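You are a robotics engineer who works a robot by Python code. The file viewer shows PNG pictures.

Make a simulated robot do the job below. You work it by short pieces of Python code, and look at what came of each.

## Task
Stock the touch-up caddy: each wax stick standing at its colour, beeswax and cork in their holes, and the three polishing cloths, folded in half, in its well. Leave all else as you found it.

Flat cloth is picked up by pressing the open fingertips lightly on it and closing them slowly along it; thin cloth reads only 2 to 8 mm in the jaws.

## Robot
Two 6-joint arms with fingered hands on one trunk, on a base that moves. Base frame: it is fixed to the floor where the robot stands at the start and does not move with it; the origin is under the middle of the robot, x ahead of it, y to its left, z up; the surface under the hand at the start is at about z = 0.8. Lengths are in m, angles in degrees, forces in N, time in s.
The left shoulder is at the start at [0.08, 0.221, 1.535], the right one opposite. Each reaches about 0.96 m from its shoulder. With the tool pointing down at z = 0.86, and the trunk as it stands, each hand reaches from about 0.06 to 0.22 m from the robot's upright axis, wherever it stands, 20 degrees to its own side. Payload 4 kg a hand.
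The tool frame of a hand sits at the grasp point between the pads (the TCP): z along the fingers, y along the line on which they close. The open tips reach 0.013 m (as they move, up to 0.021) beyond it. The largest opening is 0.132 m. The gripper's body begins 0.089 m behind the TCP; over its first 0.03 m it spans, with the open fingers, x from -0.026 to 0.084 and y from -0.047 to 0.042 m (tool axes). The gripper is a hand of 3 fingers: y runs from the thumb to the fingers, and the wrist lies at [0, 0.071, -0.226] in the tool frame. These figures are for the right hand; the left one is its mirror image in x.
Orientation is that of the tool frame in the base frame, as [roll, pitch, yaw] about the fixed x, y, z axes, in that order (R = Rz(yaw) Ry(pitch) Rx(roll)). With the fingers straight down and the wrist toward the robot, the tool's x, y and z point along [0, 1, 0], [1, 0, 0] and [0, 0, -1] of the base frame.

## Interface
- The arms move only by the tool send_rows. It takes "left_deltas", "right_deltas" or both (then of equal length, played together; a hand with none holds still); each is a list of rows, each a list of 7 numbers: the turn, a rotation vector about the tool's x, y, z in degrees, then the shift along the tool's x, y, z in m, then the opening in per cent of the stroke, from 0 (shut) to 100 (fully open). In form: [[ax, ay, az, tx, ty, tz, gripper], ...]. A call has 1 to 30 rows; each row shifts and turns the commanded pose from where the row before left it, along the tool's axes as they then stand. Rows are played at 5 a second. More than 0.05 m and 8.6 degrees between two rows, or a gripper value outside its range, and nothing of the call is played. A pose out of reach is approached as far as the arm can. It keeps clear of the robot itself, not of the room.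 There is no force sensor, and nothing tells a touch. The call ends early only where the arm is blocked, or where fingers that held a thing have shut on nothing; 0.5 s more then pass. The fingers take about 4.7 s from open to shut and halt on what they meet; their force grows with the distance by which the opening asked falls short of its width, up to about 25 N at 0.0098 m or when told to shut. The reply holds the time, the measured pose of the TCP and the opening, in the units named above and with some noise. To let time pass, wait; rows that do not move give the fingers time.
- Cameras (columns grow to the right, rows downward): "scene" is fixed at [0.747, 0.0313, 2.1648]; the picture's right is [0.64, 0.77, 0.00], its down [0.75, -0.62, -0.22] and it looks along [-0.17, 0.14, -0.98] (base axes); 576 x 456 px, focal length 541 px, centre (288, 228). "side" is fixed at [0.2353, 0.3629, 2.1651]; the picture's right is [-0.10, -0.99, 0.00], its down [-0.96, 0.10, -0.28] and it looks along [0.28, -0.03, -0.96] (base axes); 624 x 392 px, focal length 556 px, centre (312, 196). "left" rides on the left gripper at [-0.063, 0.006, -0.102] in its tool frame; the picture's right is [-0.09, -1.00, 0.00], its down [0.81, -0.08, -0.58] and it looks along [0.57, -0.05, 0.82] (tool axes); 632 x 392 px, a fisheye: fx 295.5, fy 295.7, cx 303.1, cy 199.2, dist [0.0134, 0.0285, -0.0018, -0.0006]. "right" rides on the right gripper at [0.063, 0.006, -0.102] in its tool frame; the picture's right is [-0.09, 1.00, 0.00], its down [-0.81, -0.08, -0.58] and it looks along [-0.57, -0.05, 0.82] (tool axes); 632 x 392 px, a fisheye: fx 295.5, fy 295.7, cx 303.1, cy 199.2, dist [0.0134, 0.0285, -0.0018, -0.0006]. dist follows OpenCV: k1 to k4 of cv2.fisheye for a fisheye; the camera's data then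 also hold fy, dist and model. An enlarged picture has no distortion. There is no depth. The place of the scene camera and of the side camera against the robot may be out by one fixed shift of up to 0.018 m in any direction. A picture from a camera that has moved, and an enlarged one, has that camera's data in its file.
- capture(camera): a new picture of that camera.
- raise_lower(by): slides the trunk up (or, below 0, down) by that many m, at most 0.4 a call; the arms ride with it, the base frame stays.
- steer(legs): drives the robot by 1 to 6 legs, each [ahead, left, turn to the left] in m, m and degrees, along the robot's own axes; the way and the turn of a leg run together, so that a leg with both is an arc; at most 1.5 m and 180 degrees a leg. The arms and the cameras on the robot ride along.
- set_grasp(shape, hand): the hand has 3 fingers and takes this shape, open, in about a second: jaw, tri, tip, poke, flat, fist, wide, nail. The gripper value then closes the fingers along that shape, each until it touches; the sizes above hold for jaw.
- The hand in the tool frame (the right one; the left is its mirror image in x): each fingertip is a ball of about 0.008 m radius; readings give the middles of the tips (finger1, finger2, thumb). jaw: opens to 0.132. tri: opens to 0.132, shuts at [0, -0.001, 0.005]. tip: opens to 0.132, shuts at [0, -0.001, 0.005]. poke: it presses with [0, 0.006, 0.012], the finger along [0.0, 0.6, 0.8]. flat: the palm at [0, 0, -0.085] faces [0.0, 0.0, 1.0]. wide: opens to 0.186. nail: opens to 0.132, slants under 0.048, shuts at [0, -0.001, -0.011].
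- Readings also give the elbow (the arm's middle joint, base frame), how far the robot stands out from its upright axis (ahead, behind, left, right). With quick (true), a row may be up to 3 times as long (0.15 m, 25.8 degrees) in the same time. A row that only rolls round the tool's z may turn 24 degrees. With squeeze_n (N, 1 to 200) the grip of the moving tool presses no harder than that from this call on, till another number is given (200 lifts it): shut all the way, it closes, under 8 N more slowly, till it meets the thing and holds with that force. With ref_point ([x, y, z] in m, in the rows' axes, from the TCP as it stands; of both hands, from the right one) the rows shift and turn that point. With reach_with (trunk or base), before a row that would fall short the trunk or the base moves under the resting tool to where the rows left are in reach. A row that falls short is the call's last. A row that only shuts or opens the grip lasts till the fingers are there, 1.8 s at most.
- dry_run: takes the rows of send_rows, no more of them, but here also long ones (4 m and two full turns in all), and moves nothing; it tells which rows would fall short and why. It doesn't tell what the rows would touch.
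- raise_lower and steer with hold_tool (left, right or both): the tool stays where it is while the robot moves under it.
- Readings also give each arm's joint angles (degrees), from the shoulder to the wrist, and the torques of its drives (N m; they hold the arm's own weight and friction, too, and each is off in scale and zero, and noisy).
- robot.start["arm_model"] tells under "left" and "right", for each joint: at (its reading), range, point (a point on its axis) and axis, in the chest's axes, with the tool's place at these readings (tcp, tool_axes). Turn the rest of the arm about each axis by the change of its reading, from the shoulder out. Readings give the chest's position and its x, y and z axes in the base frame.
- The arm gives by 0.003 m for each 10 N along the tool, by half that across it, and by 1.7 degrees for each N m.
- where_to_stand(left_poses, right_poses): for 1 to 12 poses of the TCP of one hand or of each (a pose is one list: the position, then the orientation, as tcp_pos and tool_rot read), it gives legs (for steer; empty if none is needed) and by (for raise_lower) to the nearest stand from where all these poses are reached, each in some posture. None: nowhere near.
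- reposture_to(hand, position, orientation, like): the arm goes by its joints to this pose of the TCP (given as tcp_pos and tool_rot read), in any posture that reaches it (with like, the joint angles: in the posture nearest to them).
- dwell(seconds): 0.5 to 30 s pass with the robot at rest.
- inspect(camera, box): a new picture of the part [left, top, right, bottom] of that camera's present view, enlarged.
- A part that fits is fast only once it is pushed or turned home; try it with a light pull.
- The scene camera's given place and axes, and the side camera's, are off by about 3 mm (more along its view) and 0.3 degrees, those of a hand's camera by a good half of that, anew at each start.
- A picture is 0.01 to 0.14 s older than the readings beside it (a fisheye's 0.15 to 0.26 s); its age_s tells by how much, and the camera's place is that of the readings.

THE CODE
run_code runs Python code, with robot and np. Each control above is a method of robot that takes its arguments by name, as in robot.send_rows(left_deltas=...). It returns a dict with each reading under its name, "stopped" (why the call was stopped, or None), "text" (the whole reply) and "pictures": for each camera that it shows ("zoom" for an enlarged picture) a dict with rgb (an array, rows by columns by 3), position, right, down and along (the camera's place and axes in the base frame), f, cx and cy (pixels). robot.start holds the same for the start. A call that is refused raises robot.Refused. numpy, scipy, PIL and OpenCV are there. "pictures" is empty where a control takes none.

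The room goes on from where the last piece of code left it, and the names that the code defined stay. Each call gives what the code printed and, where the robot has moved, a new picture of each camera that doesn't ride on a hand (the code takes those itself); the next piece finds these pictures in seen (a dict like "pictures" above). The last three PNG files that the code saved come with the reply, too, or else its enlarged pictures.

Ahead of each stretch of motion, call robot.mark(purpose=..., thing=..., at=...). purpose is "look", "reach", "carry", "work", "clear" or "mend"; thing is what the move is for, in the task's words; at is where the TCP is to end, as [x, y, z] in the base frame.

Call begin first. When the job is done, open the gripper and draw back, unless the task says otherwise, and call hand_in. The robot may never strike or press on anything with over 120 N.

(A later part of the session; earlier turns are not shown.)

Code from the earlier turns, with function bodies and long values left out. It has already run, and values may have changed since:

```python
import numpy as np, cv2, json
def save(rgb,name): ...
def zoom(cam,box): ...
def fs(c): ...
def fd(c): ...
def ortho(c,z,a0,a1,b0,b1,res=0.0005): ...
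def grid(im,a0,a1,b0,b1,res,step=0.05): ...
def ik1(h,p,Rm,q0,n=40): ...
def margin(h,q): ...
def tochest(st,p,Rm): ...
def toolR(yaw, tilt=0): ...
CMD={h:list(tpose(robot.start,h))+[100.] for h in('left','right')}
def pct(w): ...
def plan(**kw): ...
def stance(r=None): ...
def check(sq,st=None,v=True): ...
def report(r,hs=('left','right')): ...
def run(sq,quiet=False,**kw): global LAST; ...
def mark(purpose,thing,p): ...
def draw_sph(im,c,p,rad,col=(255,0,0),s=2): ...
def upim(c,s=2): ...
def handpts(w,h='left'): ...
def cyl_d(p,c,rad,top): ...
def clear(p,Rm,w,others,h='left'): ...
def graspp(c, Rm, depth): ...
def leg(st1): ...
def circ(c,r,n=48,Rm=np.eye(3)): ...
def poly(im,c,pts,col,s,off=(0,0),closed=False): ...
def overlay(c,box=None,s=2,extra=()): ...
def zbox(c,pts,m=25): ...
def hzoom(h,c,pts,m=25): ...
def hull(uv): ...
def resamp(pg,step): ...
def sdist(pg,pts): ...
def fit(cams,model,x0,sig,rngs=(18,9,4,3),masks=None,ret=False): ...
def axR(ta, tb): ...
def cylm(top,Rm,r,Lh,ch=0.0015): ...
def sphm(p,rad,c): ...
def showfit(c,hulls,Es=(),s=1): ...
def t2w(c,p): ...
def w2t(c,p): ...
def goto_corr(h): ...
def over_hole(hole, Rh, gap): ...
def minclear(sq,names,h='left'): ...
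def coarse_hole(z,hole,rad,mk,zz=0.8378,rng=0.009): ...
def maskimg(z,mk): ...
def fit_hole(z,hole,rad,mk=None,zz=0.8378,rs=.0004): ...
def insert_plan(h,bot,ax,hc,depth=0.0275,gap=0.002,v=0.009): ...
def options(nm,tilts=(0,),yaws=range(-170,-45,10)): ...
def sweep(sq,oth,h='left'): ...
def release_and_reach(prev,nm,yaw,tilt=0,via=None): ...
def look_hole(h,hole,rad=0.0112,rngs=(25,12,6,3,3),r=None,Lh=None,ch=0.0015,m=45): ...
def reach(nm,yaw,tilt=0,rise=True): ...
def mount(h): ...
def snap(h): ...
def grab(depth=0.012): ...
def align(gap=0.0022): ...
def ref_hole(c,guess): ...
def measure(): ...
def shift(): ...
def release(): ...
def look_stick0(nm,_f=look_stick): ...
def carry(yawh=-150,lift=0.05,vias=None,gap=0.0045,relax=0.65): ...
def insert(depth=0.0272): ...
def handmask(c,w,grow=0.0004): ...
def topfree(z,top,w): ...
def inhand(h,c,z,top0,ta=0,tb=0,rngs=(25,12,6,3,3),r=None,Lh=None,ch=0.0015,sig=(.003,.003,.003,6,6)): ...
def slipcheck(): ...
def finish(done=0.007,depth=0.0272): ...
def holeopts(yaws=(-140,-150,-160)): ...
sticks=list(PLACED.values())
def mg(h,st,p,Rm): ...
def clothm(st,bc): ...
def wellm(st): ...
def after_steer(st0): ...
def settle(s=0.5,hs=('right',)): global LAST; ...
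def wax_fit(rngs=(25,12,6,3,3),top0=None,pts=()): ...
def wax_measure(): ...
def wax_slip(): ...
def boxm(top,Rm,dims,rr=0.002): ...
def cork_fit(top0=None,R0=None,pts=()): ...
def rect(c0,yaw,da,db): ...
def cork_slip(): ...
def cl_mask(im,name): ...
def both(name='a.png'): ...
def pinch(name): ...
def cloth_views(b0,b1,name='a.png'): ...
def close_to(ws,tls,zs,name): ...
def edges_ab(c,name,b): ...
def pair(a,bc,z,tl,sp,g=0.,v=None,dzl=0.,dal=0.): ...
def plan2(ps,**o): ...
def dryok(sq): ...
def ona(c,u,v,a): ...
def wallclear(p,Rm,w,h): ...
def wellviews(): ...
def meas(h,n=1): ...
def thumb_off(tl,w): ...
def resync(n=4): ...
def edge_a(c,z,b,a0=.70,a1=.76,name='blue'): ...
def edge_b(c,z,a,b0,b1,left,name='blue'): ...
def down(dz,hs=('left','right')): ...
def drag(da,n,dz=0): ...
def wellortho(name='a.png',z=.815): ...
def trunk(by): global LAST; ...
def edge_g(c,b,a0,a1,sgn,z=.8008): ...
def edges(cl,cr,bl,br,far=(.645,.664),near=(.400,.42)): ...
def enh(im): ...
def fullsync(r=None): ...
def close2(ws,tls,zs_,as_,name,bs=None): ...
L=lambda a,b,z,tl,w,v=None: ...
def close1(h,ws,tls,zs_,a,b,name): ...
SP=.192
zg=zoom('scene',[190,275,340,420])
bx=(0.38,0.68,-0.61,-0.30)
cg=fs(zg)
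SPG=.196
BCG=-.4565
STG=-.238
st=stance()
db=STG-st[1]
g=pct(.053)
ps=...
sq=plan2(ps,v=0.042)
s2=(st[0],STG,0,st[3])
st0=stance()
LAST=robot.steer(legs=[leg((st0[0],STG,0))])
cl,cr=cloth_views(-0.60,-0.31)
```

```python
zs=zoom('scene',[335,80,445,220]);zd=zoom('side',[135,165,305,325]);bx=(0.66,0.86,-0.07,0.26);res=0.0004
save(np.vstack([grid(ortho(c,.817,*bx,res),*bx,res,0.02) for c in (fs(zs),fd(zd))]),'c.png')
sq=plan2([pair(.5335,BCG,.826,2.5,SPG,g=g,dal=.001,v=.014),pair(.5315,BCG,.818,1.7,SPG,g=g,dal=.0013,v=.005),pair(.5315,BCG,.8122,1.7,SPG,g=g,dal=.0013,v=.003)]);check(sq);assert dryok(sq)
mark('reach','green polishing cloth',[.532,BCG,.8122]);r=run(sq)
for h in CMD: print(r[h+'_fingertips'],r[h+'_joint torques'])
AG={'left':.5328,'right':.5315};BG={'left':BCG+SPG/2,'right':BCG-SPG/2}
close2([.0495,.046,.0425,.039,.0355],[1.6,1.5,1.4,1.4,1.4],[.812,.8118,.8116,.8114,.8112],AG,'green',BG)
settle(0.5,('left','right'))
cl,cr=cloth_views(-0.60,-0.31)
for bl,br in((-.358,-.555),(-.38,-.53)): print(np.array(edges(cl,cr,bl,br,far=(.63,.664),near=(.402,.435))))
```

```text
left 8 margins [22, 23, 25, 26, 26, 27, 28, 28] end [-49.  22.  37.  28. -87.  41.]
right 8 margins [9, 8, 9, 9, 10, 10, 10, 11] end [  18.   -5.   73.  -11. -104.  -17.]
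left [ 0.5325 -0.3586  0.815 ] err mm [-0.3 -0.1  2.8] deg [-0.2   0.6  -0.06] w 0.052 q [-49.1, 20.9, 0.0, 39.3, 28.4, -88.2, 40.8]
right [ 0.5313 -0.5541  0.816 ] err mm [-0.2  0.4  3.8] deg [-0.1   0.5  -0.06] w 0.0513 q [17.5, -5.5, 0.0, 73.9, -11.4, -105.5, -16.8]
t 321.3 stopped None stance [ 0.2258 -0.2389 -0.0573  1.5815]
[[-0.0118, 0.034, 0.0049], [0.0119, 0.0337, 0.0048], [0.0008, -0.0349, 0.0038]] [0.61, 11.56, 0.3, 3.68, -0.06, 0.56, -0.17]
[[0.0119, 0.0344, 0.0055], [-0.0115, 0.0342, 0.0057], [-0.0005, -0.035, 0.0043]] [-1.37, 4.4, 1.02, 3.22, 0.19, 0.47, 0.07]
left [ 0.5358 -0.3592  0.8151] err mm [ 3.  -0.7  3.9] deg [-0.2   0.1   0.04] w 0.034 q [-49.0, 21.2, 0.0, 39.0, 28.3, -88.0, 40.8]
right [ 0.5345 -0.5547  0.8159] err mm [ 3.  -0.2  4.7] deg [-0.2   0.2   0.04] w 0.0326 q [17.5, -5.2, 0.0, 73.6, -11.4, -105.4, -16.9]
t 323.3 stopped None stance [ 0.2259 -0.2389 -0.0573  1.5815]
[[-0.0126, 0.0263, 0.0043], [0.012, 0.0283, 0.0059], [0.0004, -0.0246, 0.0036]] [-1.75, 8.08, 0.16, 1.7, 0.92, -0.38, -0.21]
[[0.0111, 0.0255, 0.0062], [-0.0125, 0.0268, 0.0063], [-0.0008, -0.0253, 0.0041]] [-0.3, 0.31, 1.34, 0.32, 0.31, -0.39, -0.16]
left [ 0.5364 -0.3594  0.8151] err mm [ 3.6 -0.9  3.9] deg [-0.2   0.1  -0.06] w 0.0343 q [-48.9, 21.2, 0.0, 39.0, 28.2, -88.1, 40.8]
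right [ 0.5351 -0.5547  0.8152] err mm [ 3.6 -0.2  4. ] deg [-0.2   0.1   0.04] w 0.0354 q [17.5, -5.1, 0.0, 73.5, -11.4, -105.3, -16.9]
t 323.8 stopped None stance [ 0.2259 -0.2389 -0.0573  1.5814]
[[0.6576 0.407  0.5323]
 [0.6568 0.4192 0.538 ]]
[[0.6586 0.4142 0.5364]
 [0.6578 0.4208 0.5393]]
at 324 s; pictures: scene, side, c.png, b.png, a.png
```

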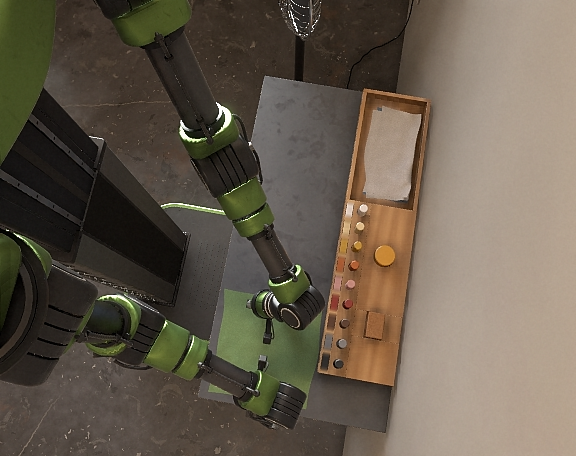

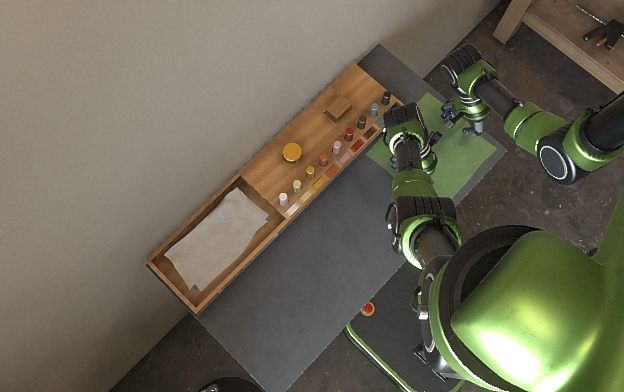

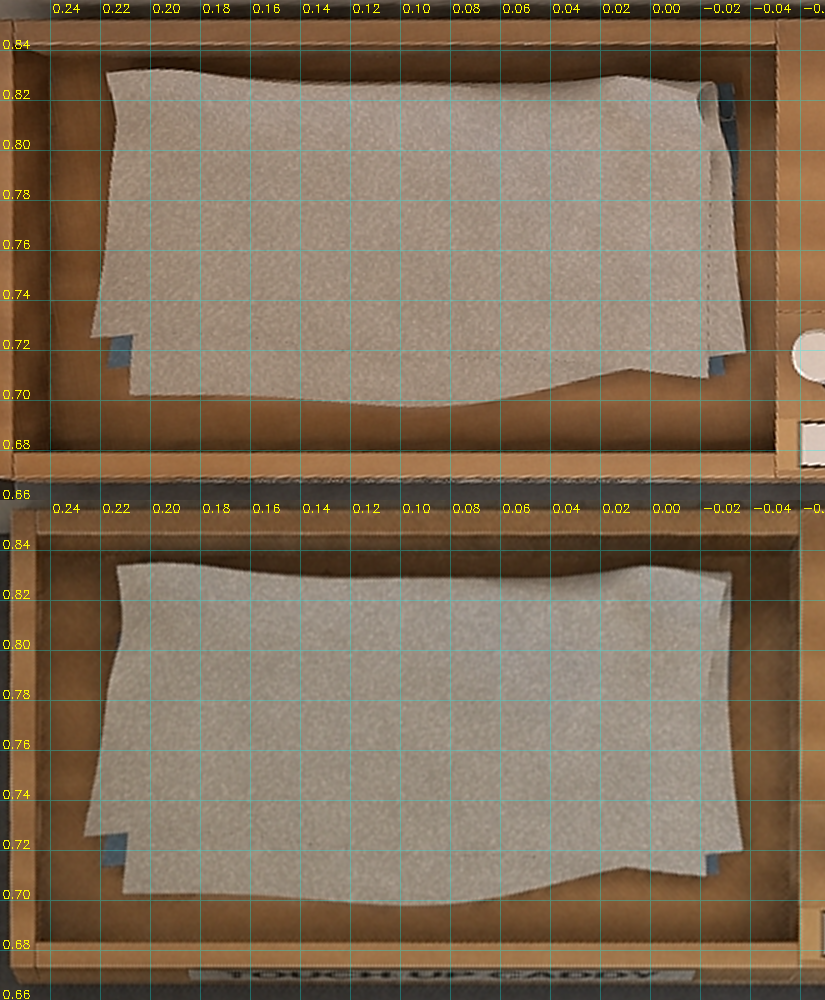

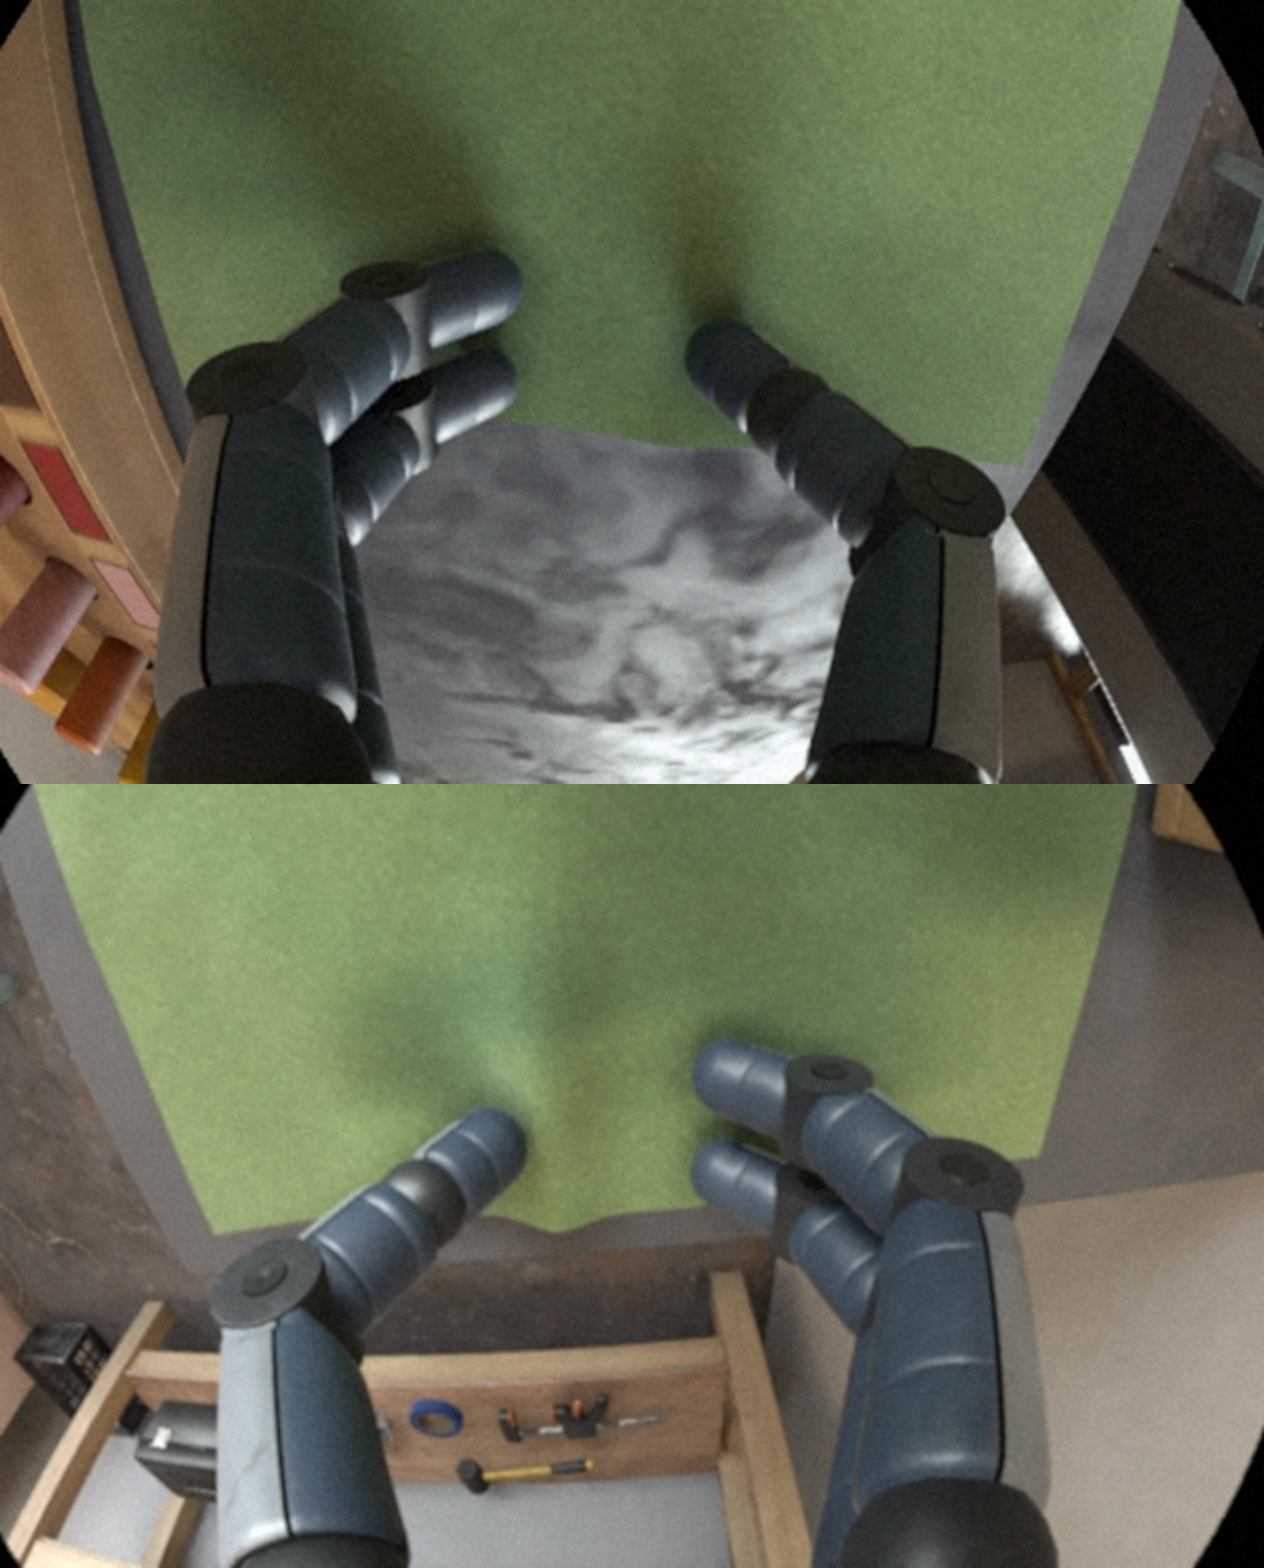

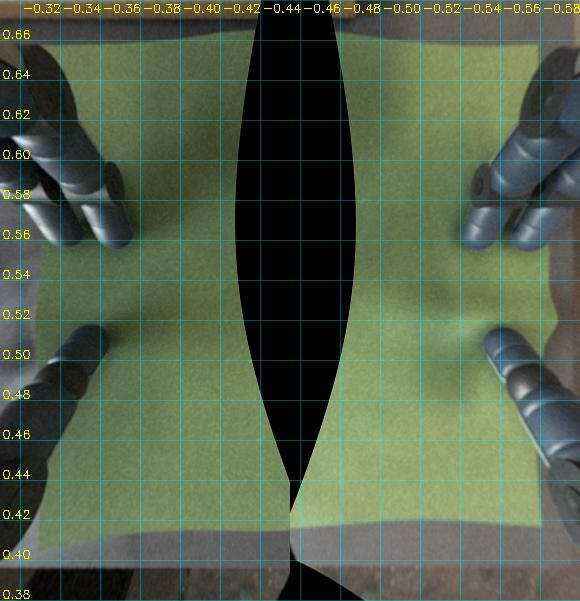

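```python
def close3(ws,tls,zs_,as_,name,bs):
    sq={h:[(np.array([as_[h],bs[h],z_]),toolR(0,t_),pct(w) if w>0 else 0.) for w,t_,z_ in zip(ws,tls[h],zs_)] for h in('left','right')}
    mark('work',name+' polishing cloth',(sq['left'][-1][0]+sq['right'][-1][0])/2)
    try: run(sq)
    except RuntimeError as e: print('STOP',e);fullsync()
    for h in CMD: print(LAST[h+'_fingertips'],LAST[h+'_joint torques'])
close3([.032,.0285,.025,.0215],{'left':[1.7,1.8,1.8,1.8],'right':[1.3,1.2,1.1,1.0]},[.8112,.8111,.811,.8109],AG,'green',BG)
settle(0.5,('left','right'))
for h in CMD: print(LAST[h+'_fingertips'])
cl,cr=cloth_views(-0.60,-0.31)
for bl,br in((-.358,-.555),(-.38,-.53)): print(np.array(edges(cl,cr,bl,br,far=(.62,.664),near=(.402,.445))))
```

```text
time_s: 325.6
left_tcp_pos: [0.6408, 0.0713, 0.8151]
left_tool_rot: [178.2, 0.1, 130.2]
left_gripper_width: 0.0204
left_shape: jaw
left_fingertips: [[-0.0126, 0.0196, 0.0062], [0.0118, 0.0201, 0.0064], [0.0005, -0.0179, 0.0036]]
left_joint angles: [-49.2, 20.7, 0.0, 40.0, 28.0, -88.0, 41.2]
left_joint torques: [-0.87, 9.67, 0.25, 3.08, 0.77, -0.6, -0.1]
left_elbow: [0.411, 0.156, 1.244]
right_tcp_pos: [0.7646, -0.0786, 0.8136]
right_tool_rot: [179.0, 0.2, 130.3]
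right_gripper_width: 0.0122
right_shape: jaw
right_fingertips: [[0.0113, 0.0096, 0.0043], [-0.0121, 0.0109, 0.0041], [0.0005, -0.01, 0.0016]]
right_joint angles: [17.3, -5.2, 0.0, 73.2, -11.4, -105.3, -16.6]
right_joint torques: [-0.86, 4.51, 1.23, 4.78, -0.08, -0.29, -0.15]
right_elbow: [0.534, -0.153, 1.205]
left joints allow a turn about the tool's z of: [230.0, -120.0]
right joints allow a turn about the tool's z of: [190.0, -140.0]
trunk travel left (down, up): [-0.834, 0.006]
robot x, y, heading: [0.3268, -0.0363, 40.2]
stands out: [0.44, 0.29, 0.32, 0.36]
chest position: [0.3293, -0.037, 1.5814]
chest axes: [[0.7635, 0.6458, -0.0015], [-0.6458, 0.7635, 0.0006], [0.0015, 0.0005, 1.0]]
stopped in row 4 (left hand): the held thing left the tool; the commanded pose is now the measured one
left [ 0.5351 -0.3597  0.8151] err mm [ 2.3 -1.2  4.2] deg [-0.1   0.   -0.06] w 0.0204 q [-49.2, 20.7, 0.0, 40.0, 28.0, -88.0, 41.2]
right [ 0.5327 -0.5541  0.8136] err mm [1.2 0.4 2.7] deg [-0.2  -0.    0.04] w 0.0122 q [17.3, -5.2, 0.0, 73.2, -11.4, -105.3, -16.6]
t 325.6 stopped stopped in row 4 (left hand): the held thing left the tool; the commanded pose is now the measured one stance [ 0.2259 -0.2389 -0.0573  1.5814]
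STOP stopped: stopped in row 4 (left hand): the held thing left the tool; the commanded pose is now the measured one
[[-0.0126, 0.0196, 0.0062], [0.0118, 0.0201, 0.0064], [0.0005, -0.0179, 0.0036]] [-0.87, 9.67, 0.25, 3.08, 0.77, -0.6, -0.1]
[[0.0113, 0.0096, 0.0043], [-0.0121, 0.0109, 0.0041], [0.0005, -0.01, 0.0016]] [-0.86, 4.51, 1.23, 4.78, -0.08, -0.29, -0.15]
left [ 0.5356 -0.3599  0.8155] err mm [ 0.5 -0.2  0.4] deg [-0.1  0.1 -0. ] w 0.0221 q [-49.2, 20.8, 0.0, 39.9, 28.0, -88.1, 41.2]
right [ 0.5329 -0.5541  0.8141] err mm [0.1 0.  0.5] deg [0. 0. 0.] w 0.0109 q [17.3, -5.2, 0.0, 73.3, -11.4, -105.3, -16.6]
t 326.2 stopped None stance [ 0.2259 -0.2389 -0.0573  1.5814]
[[-0.0128, 0.0192, 0.0053], [0.0124, 0.0221, 0.0061], [-0.0008, -0.0196, 0.004]]
[[0.0114, 0.0114, 0.0035], [-0.012, 0.0118, 0.0041], [0.0005, -0.01, 0.0016]]
[[0.6542 0.4236 0.5389]
 [0.6538 0.4364 0.5451]]
[[0.6554 0.415  0.5352]
 [0.6546 0.4354 0.545 ]]
at 326 s; pictures: scene, side, b.png, a.png
```

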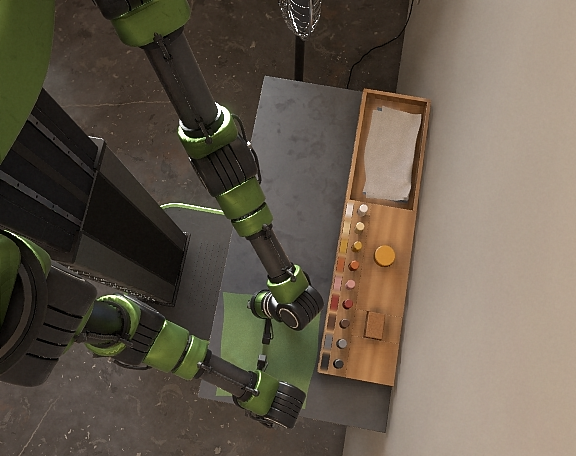

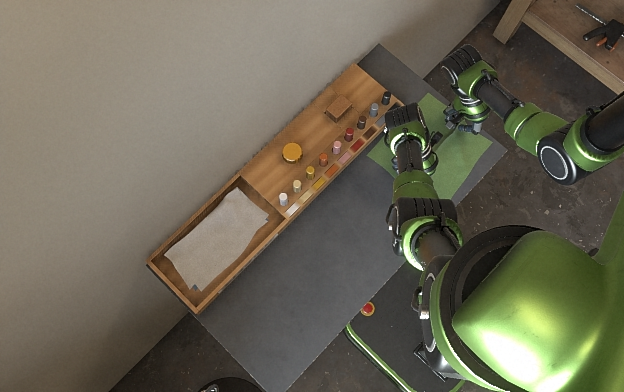

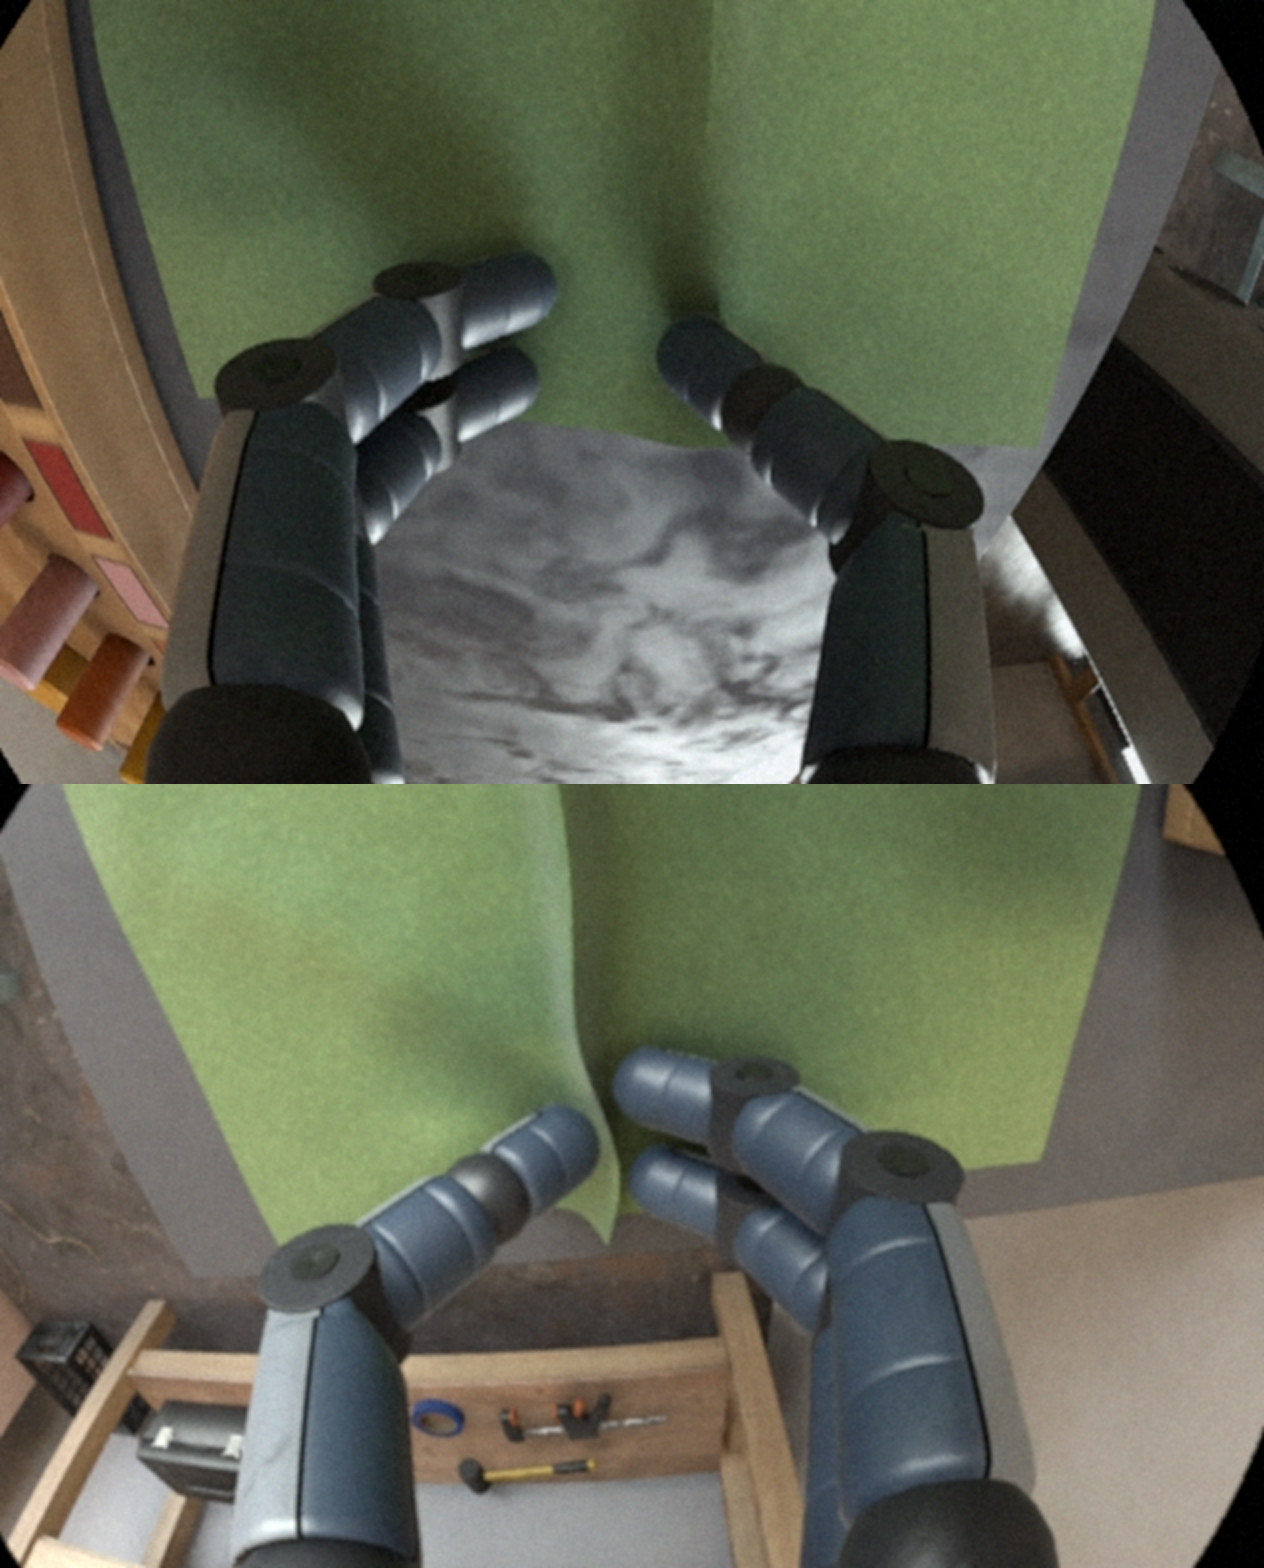

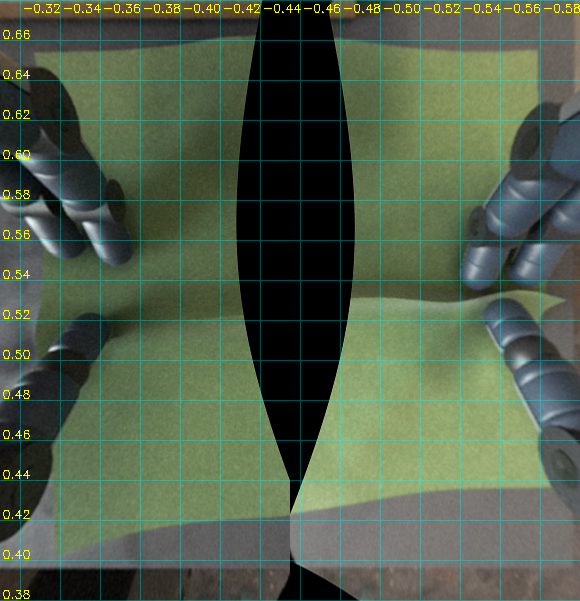

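```python
fullsync()
sq=plan(left=[L(.5355,BG['left'],.8205,1.5,.024,.003),L(.532,BG['left'],.823,1.3,.052)],
        right=[L(.533,BG['right'],.8195,1.0,.013,.003),L(.5445,BG['right'],.8215,1.0,.027)],v=.006)
for h in sq: print(h,[(round(p[0],4),round(p[2],4),round(g_*1.32,1)) for p,R_,g_ in sq[h]])
assert dryok(sq)
mark('mend','green polishing cloth',[.538,BCG,.822]);run(sq);settle(0.5,('left','right'))
for h in CMD: print(LAST[h+'_fingertips'])
cl,cr=cloth_views(-0.60,-0.31)
for bl,br in((-.358,-.555),(-.38,-.53)): print(np.array(edges(cl,cr,bl,br,far=(.62,.664),near=(.402,.445))))
```

```text
left [(np.float64(0.5356), np.float64(0.8166), 21.9), (np.float64(0.5356), np.float64(0.8193), 23.1), (np.float64(0.5355), np.float64(0.8208), 25.7), (np.float64(0.5352), np.float64(0.8215), 30.7), (np.float64(0.5347), np.float64(0.8221), 35.7), (np.float64(0.534), np.float64(0.8226), 40.7), (np.float64(0.5332), np.float64(0.8229), 45.7), (np.float64(0.5323), np.float64(0.823), 50.3), (np.float64(0.532), np.float64(0.823), 52.0)]
right [(np.float64(0.5329), np.float64(0.8148), 20.6), (np.float64(0.5329), np.float64(0.8168), 18.1), (np.float64(0.5329), np.float64(0.8185), 15.4), (np.float64(0.533), np.float64(0.8196), 13.4), (np.float64(0.5341), np.float64(0.8203), 16.6), (np.float64(0.5364), np.float64(0.8209), 19.8), (np.float64(0.5396), np.float64(0.8213), 23.0), (np.float64(0.5431), np.float64(0.8215), 25.9), (np.float64(0.5445), np.float64(0.8215), 27.0)]
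left [ 0.5295 -0.358   0.8205] err mm [-2.5  0.5 -2.5] deg [-0.1  -0.4  -0.06] w 0.0507 q [-49.6, 18.6, 0.0, 44.4, 28.2, -89.9, 42.6]
right [ 0.5435 -0.5547  0.82  ] err mm [-1.  -0.2 -1.5] deg [-0.1  -0.    0.04] w 0.0255 q [16.9, -4.1, 0.0, 73.3, -11.1, -106.5, -16.4]
t 329.4 stopped None stance [ 0.2259 -0.239  -0.0573  1.5813]
left [ 0.5296 -0.3582  0.8203] err mm [-2.4  0.3 -2.7] deg [-0.1  -0.4  -0.06] w 0.0507 q [-49.6, 18.6, 0.0, 44.3, 28.2, -89.9, 42.6]
right [ 0.5435 -0.5547  0.82  ] err mm [-1.  -0.2 -1.5] deg [-0.1  -0.    0.04] w 0.0255 q [16.9, -4.1, 0.0, 73.3, -11.1, -106.5, -16.4]
t 329.9 stopped None stance [ 0.2259 -0.239  -0.0573  1.5813]
[[-0.012, 0.0344, 0.0044], [0.0119, 0.0348, 0.005], [0.0, -0.0353, 0.0046]]
[[0.0119, 0.0207, 0.0064], [-0.0114, 0.021, 0.0051], [0.0004, -0.0226, 0.0033]]
[[0.649  0.408  0.5285]
 [0.656  0.4352 0.5456]]
[[0.651  0.4152 0.5331]
 [0.6556 0.4344 0.545 ]]
at 330 s; pictures: scene, side, b.png, a.png
```

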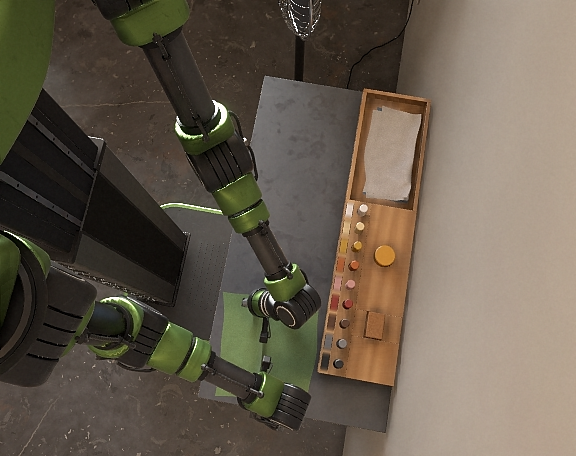

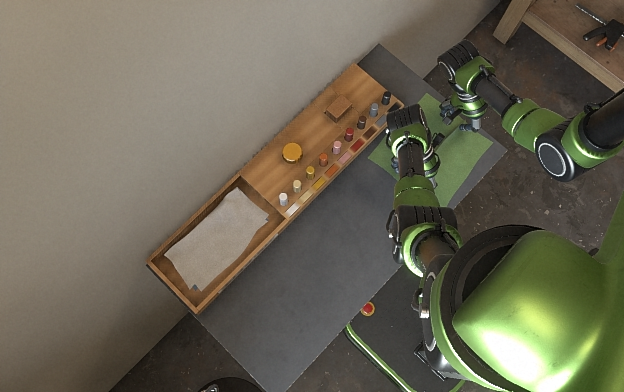

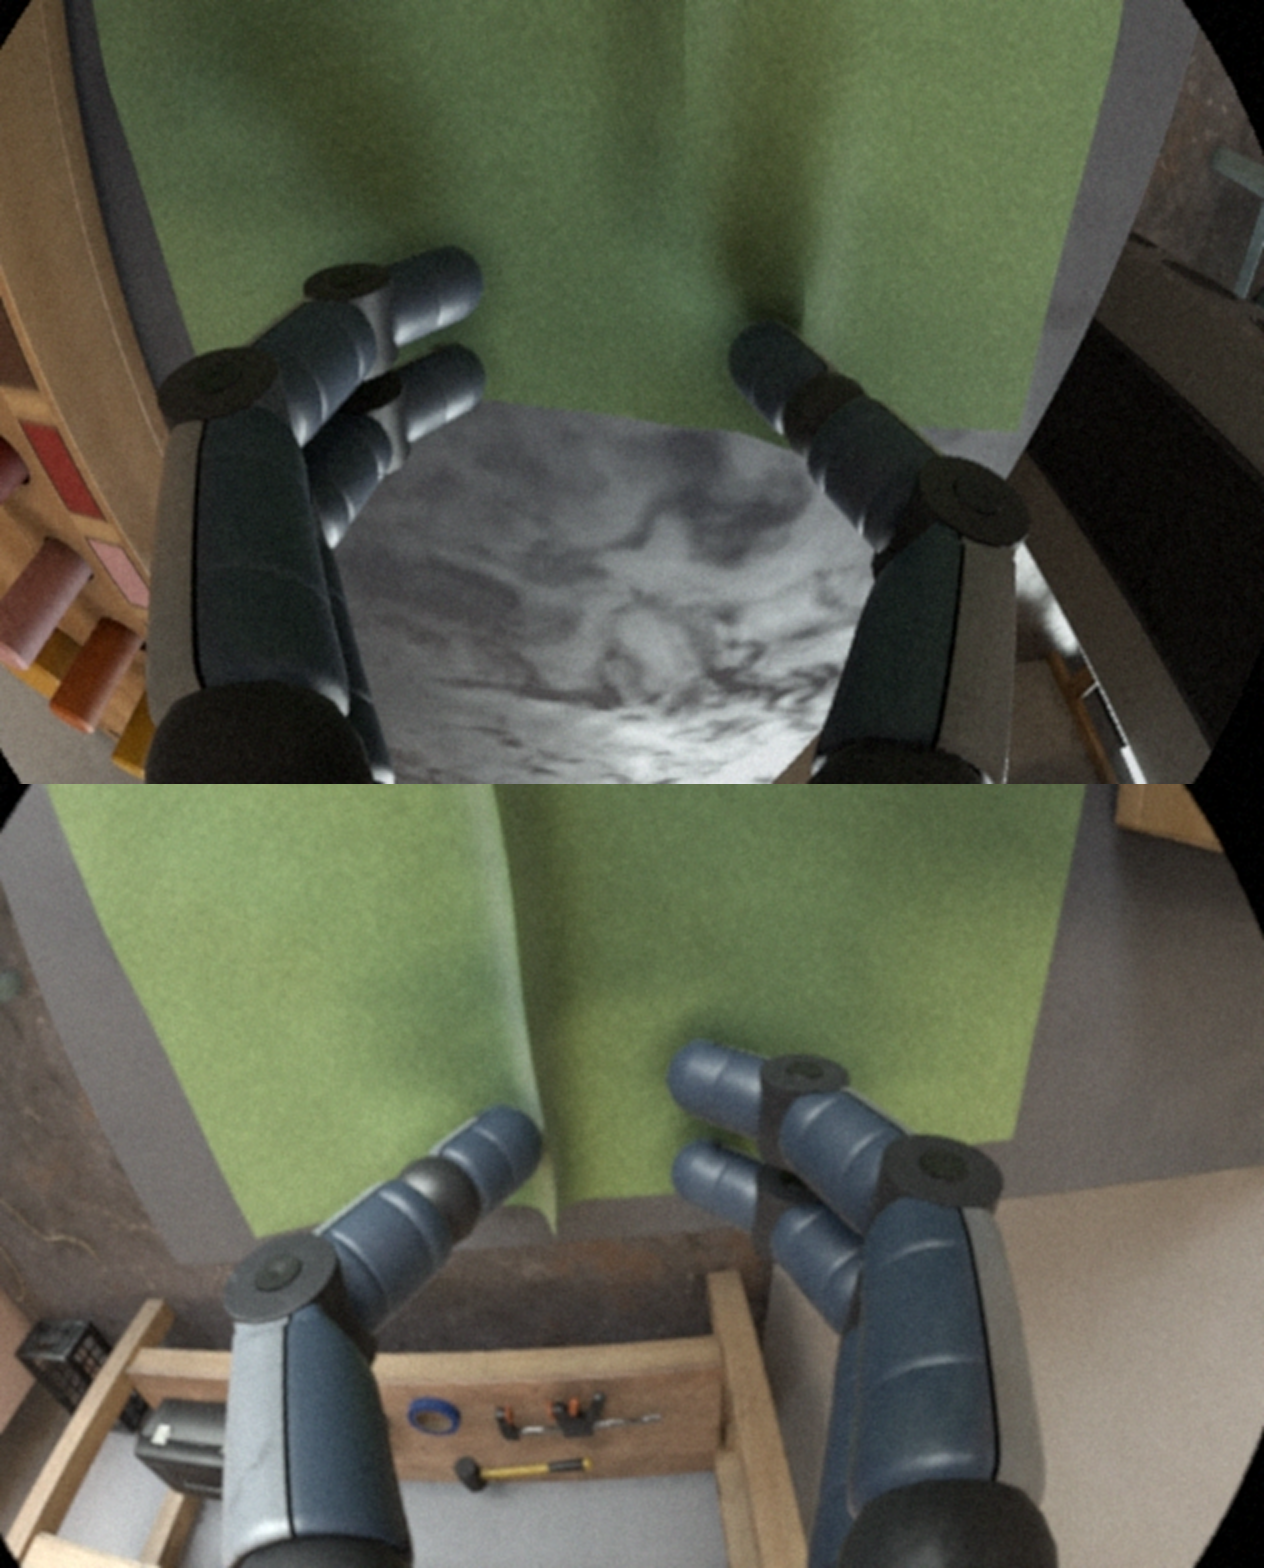

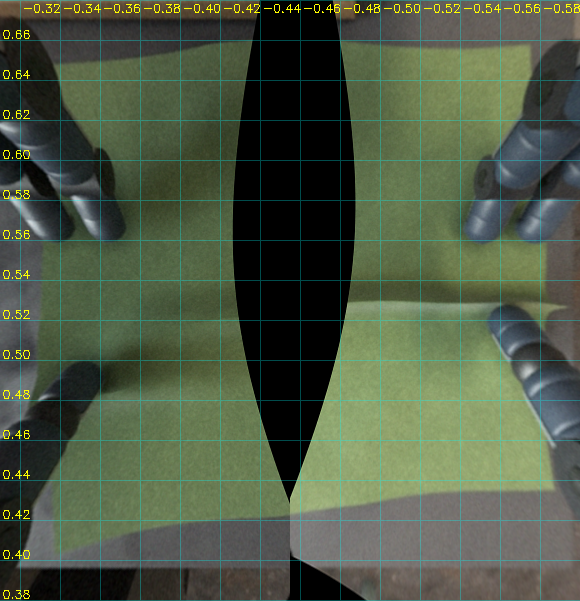

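```python
fullsync();CMD['left'][2]=pct(.052);CMD['right'][2]=pct(.027)
AG={'left':.5285,'right':.5445}
sq=plan(left=[L(.5285,BG['left'],.819,1.2,.045,.003),L(.5285,BG['left'],.8135,1.2,.045,.003)],right=[L(.5445,BG['right'],.819,0,.027,.003),L(.5445,BG['right'],.8135,0,.027,.003)])
assert dryok(sq)
mark('reach','green polishing cloth',[.536,BCG,.8135]);r=run(sq)
for h in CMD: print(r[h+'_fingertips'],r[h+'_joint torques'])
def close4(d,name):
    sq={h:[(np.array([a_,BG[h],z_]),toolR(0,t_),pct(w) if w>0 else 0.) for w,t_,z_,a_ in d[h]] for h in d}
    mark('work',name+' polishing cloth',np.mean([sq[h][-1][0] for h in sq],0))
    try: run(sq)
    except RuntimeError as e: print('STOP',e);fullsync()
    for h in CMD: print(LAST[h+'_fingertips'],LAST[h+'_joint torques'])
close4({'left':[(w,1.2,.8134,.5285) for w in(.0415,.038,.0345,.031)],'right':[(w,0,.8134,a_) for w,a_ in zip((.0235,.020,.0165,.013),(.5435,.5425,.5415,.5405))]},'green')
settle(0.5,('left','right'))
for h in CMD: print(LAST[h+'_fingertips'])
cl,cr=cloth_views(-0.60,-0.31)
for bl,br in((-.358,-.555),(-.38,-.53)): print(np.array(edges(cl,cr,bl,br,far=(.62,.664),near=(.402,.455))))
```

```text
left [ 0.5285 -0.358   0.8152] err mm [0.  0.5 1.7] deg [-0.2   0.1  -0.06] w 0.0449 q [-49.4, 20.0, 0.0, 40.9, 28.6, -88.6, 41.4]
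right [ 0.5444 -0.5543  0.8155] err mm [-0.1  0.2  2. ] deg [ 0.   -0.1   0.04] w 0.0269 q [16.7, -2.8, 0.0, 70.8, -11.1, -106.3, -16.2]
t 331.3 stopped None stance [ 0.2259 -0.239  -0.0573  1.5815]
[[-0.0115, 0.0303, 0.0042], [0.0119, 0.0302, 0.0056], [0.0007, -0.0307, 0.0043]] [0.33, 13.03, 0.12, 4.31, 0.4, -0.13, -0.16]
[[0.0118, 0.021, 0.0049], [-0.0114, 0.021, 0.0051], [0.0004, -0.0226, 0.0033]] [-0.62, 4.45, 0.93, 3.68, -0.02, -0.13, -0.12]
left [ 0.5289 -0.3584  0.8144] err mm [0.4 0.1 1. ] deg [-0.2   0.1  -0.06] w 0.0292 q [-49.5, 20.0, 0.0, 40.8, 28.6, -88.5, 41.5]
right [ 0.5416 -0.5548  0.8145] err mm [ 1.1 -0.3  1.1] deg [ 0.1  -0.1   0.04] w 0.0099 q [17.0, -3.3, 0.0, 71.2, -11.2, -106.2, -16.5]
t 332.8 stopped None stance [ 0.2259 -0.2389 -0.0573  1.5814]
[[-0.0121, 0.0225, 0.0051], [0.0122, 0.0213, 0.005], [-0.001, -0.0207, 0.0035]] [0.15, 11.66, 0.29, 4.69, 0.49, -0.52, -0.03]
[[0.0118, 0.0076, 0.0026], [-0.0127, 0.0091, 0.0042], [0.0001, -0.0074, 0.0008]] [0.2, 5.15, 1.33, 4.34, -0.29, -0.56, -0.02]
left [ 0.5294 -0.3587  0.815 ] err mm [ 0.9 -0.2  1.6] deg [-0.2   0.   -0.06] w 0.032 q [-49.5, 20.0, 0.0, 41.0, 28.6, -88.6, 41.5]
right [ 0.5411 -0.5547  0.8144] err mm [ 0.6 -0.2  1. ] deg [ 0.1  -0.1   0.04] w 0.0075 q [17.0, -3.3, 0.0, 71.2, -11.3, -106.2, -16.5]
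t 333.3 stopped None stance [ 0.2259 -0.2389 -0.0573  1.5814]
[[-0.0117, 0.0236, 0.0051], [0.0121, 0.0231, 0.0052], [0.0002, -0.0237, 0.0041]]
[[0.0121, 0.009, 0.0046], [-0.0127, 0.0091, 0.0042], [-0.0003, -0.0112, 0.003]]
[[0.6492 0.405  0.5271]
 [0.6544 0.4436 0.549 ]]
[[0.6512 0.4146 0.5329]
 [0.6546 0.4412 0.5479]]
at 333 s; pictures: scene, side, b.png, a.png
```

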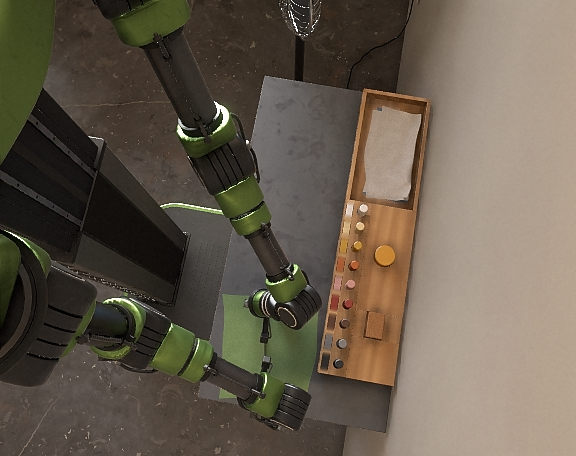

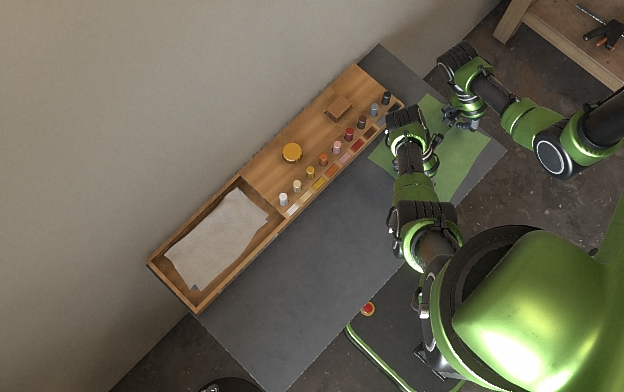

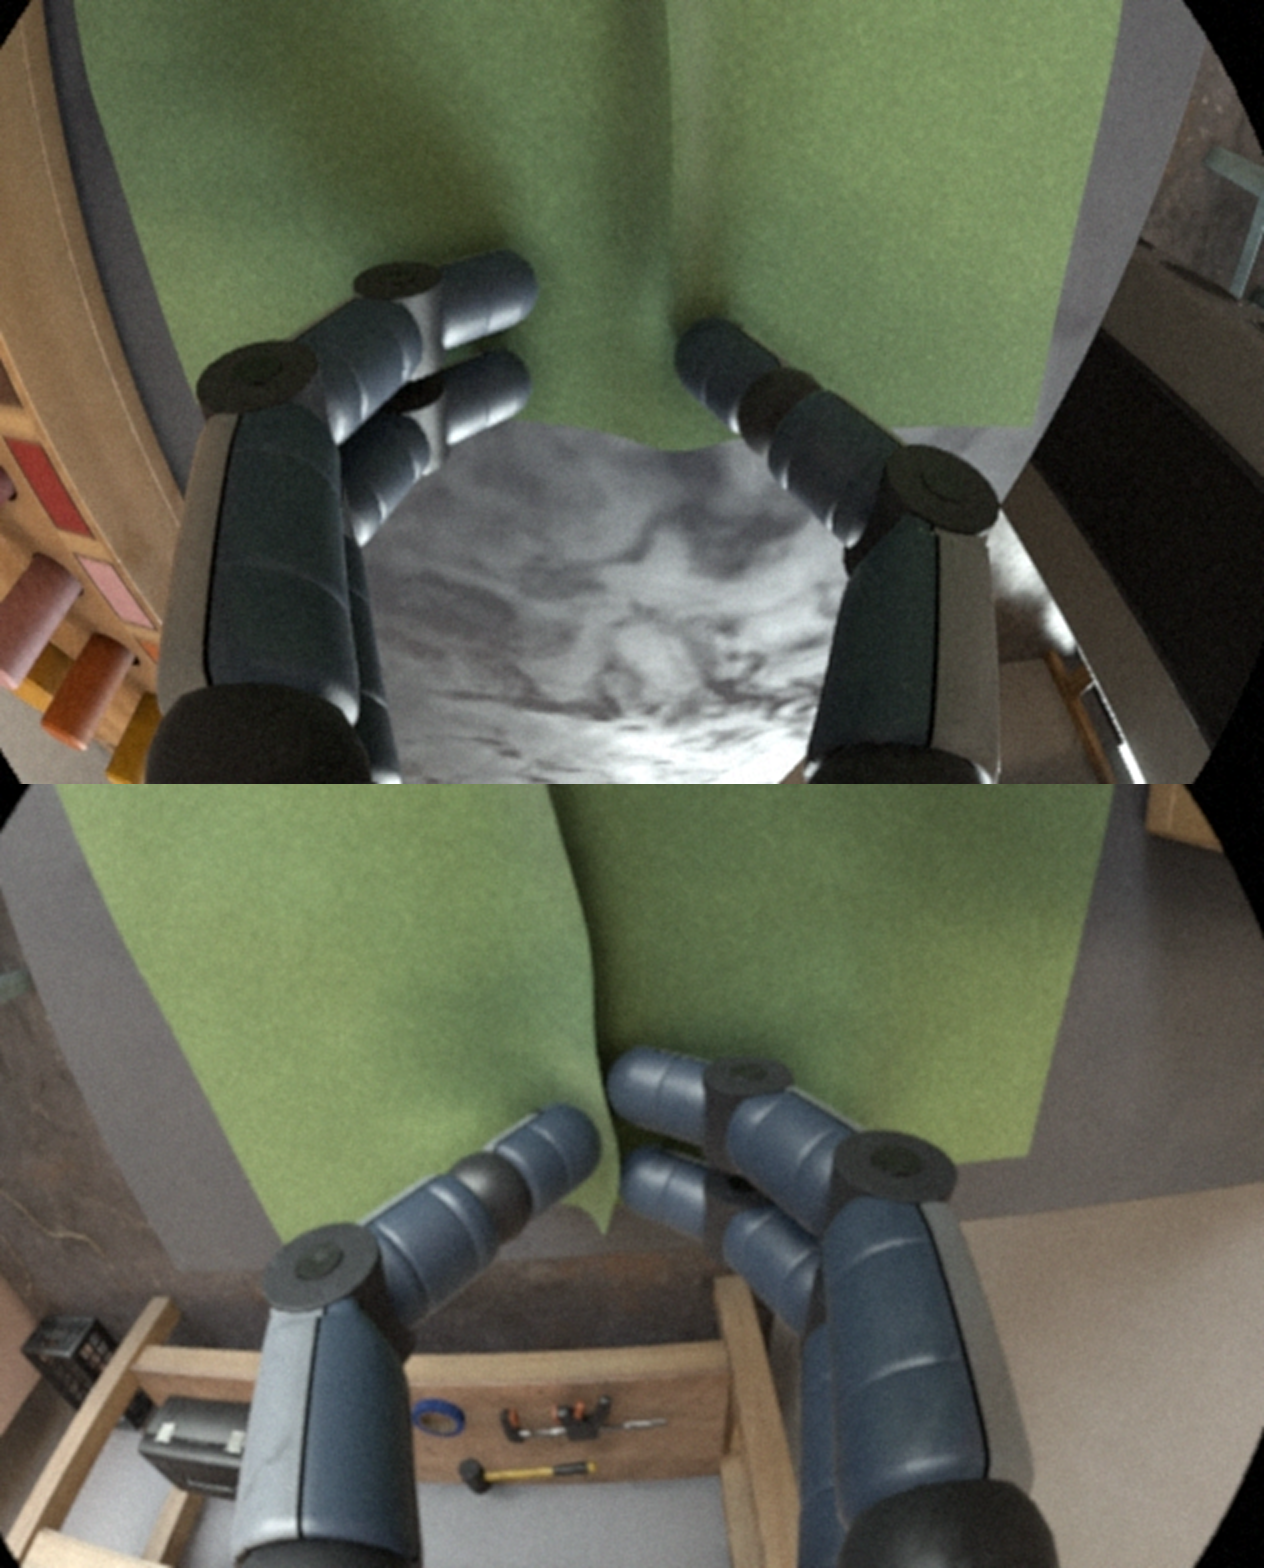

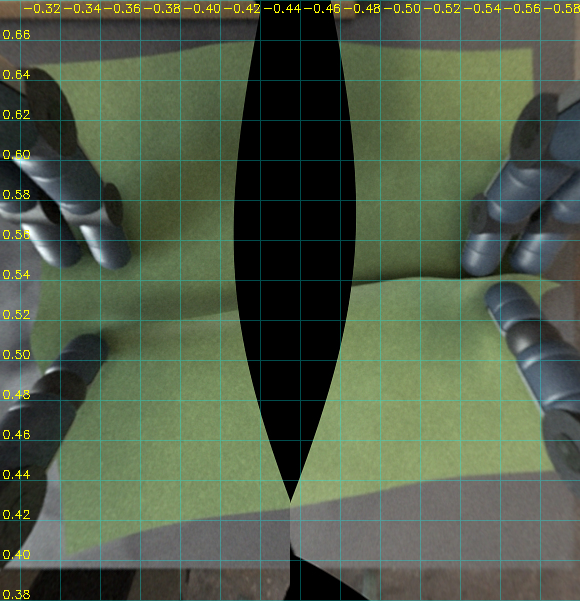

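```python
sq={'right':[(np.array([.5405,BG['right'],.8130]),toolR(0,0.5),0.)]*3+[(np.array([a_,b_,z_]),toolR(0,t_),0.) for a_,b_,z_,t_ in((.540,-.5543,.817,1),(.539,-.5538,.823,2),(.538,-.553,.829,3),(.537,-.5522,.835,4),(.537,-.5517,.838,4))]}
check(sq);assert dryok(sq)
mark('work','green polishing cloth',[.537,-.5517,.838])
try: run(sq)
except RuntimeError as e: print('STOP',e);fullsync()
settle(0.5,('left','right'))
cl,cr=cloth_views(-0.60,-0.31)
for bl,br in((-.358,-.555),(-.38,-.53)): print(np.array(edges(cl,cr,bl,br,far=(.60,.664),near=(.402,.475))))
```

```text
right 8 margins [10, 10, 10, 9, 9, 8, 8, 8] end [  17.   -8.   81.  -11. -107.  -17.]
right [ 0.537  -0.5521  0.8375] err mm [ 0.  -0.4 -0.5] deg [-0.1  -0.1   0.14] w 0.0058 q [17.4, -8.4, 0.0, 81.4, -10.8, -107.2, -17.5]
t 335.6 stopped None stance [ 0.2259 -0.239  -0.0573  1.5813]
left [ 0.529  -0.3585  0.8149] err mm [0.5 0.  1.5] deg [0.1  0.2  0.04] w 0.0337 q [-49.5, 20.2, 0.0, 40.5, 28.6, -88.6, 41.6]
right [ 0.5369 -0.552   0.8376] err mm [-0.1 -0.3 -0.4] deg [-0.1  -0.    0.14] w 0.0058 q [17.4, -8.4, 0.0, 81.4, -10.8, -107.2, -17.6]
t 336.1 stopped None stance [ 0.2259 -0.239  -0.0573  1.5813]
[[0.6516 0.4042 0.5279]
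 [0.6454 0.4502 0.5478]]
[[0.652  0.414  0.533 ]
 [0.6472 0.4458 0.5465]]
at 336 s; pictures: scene, side, b.png, a.png
```

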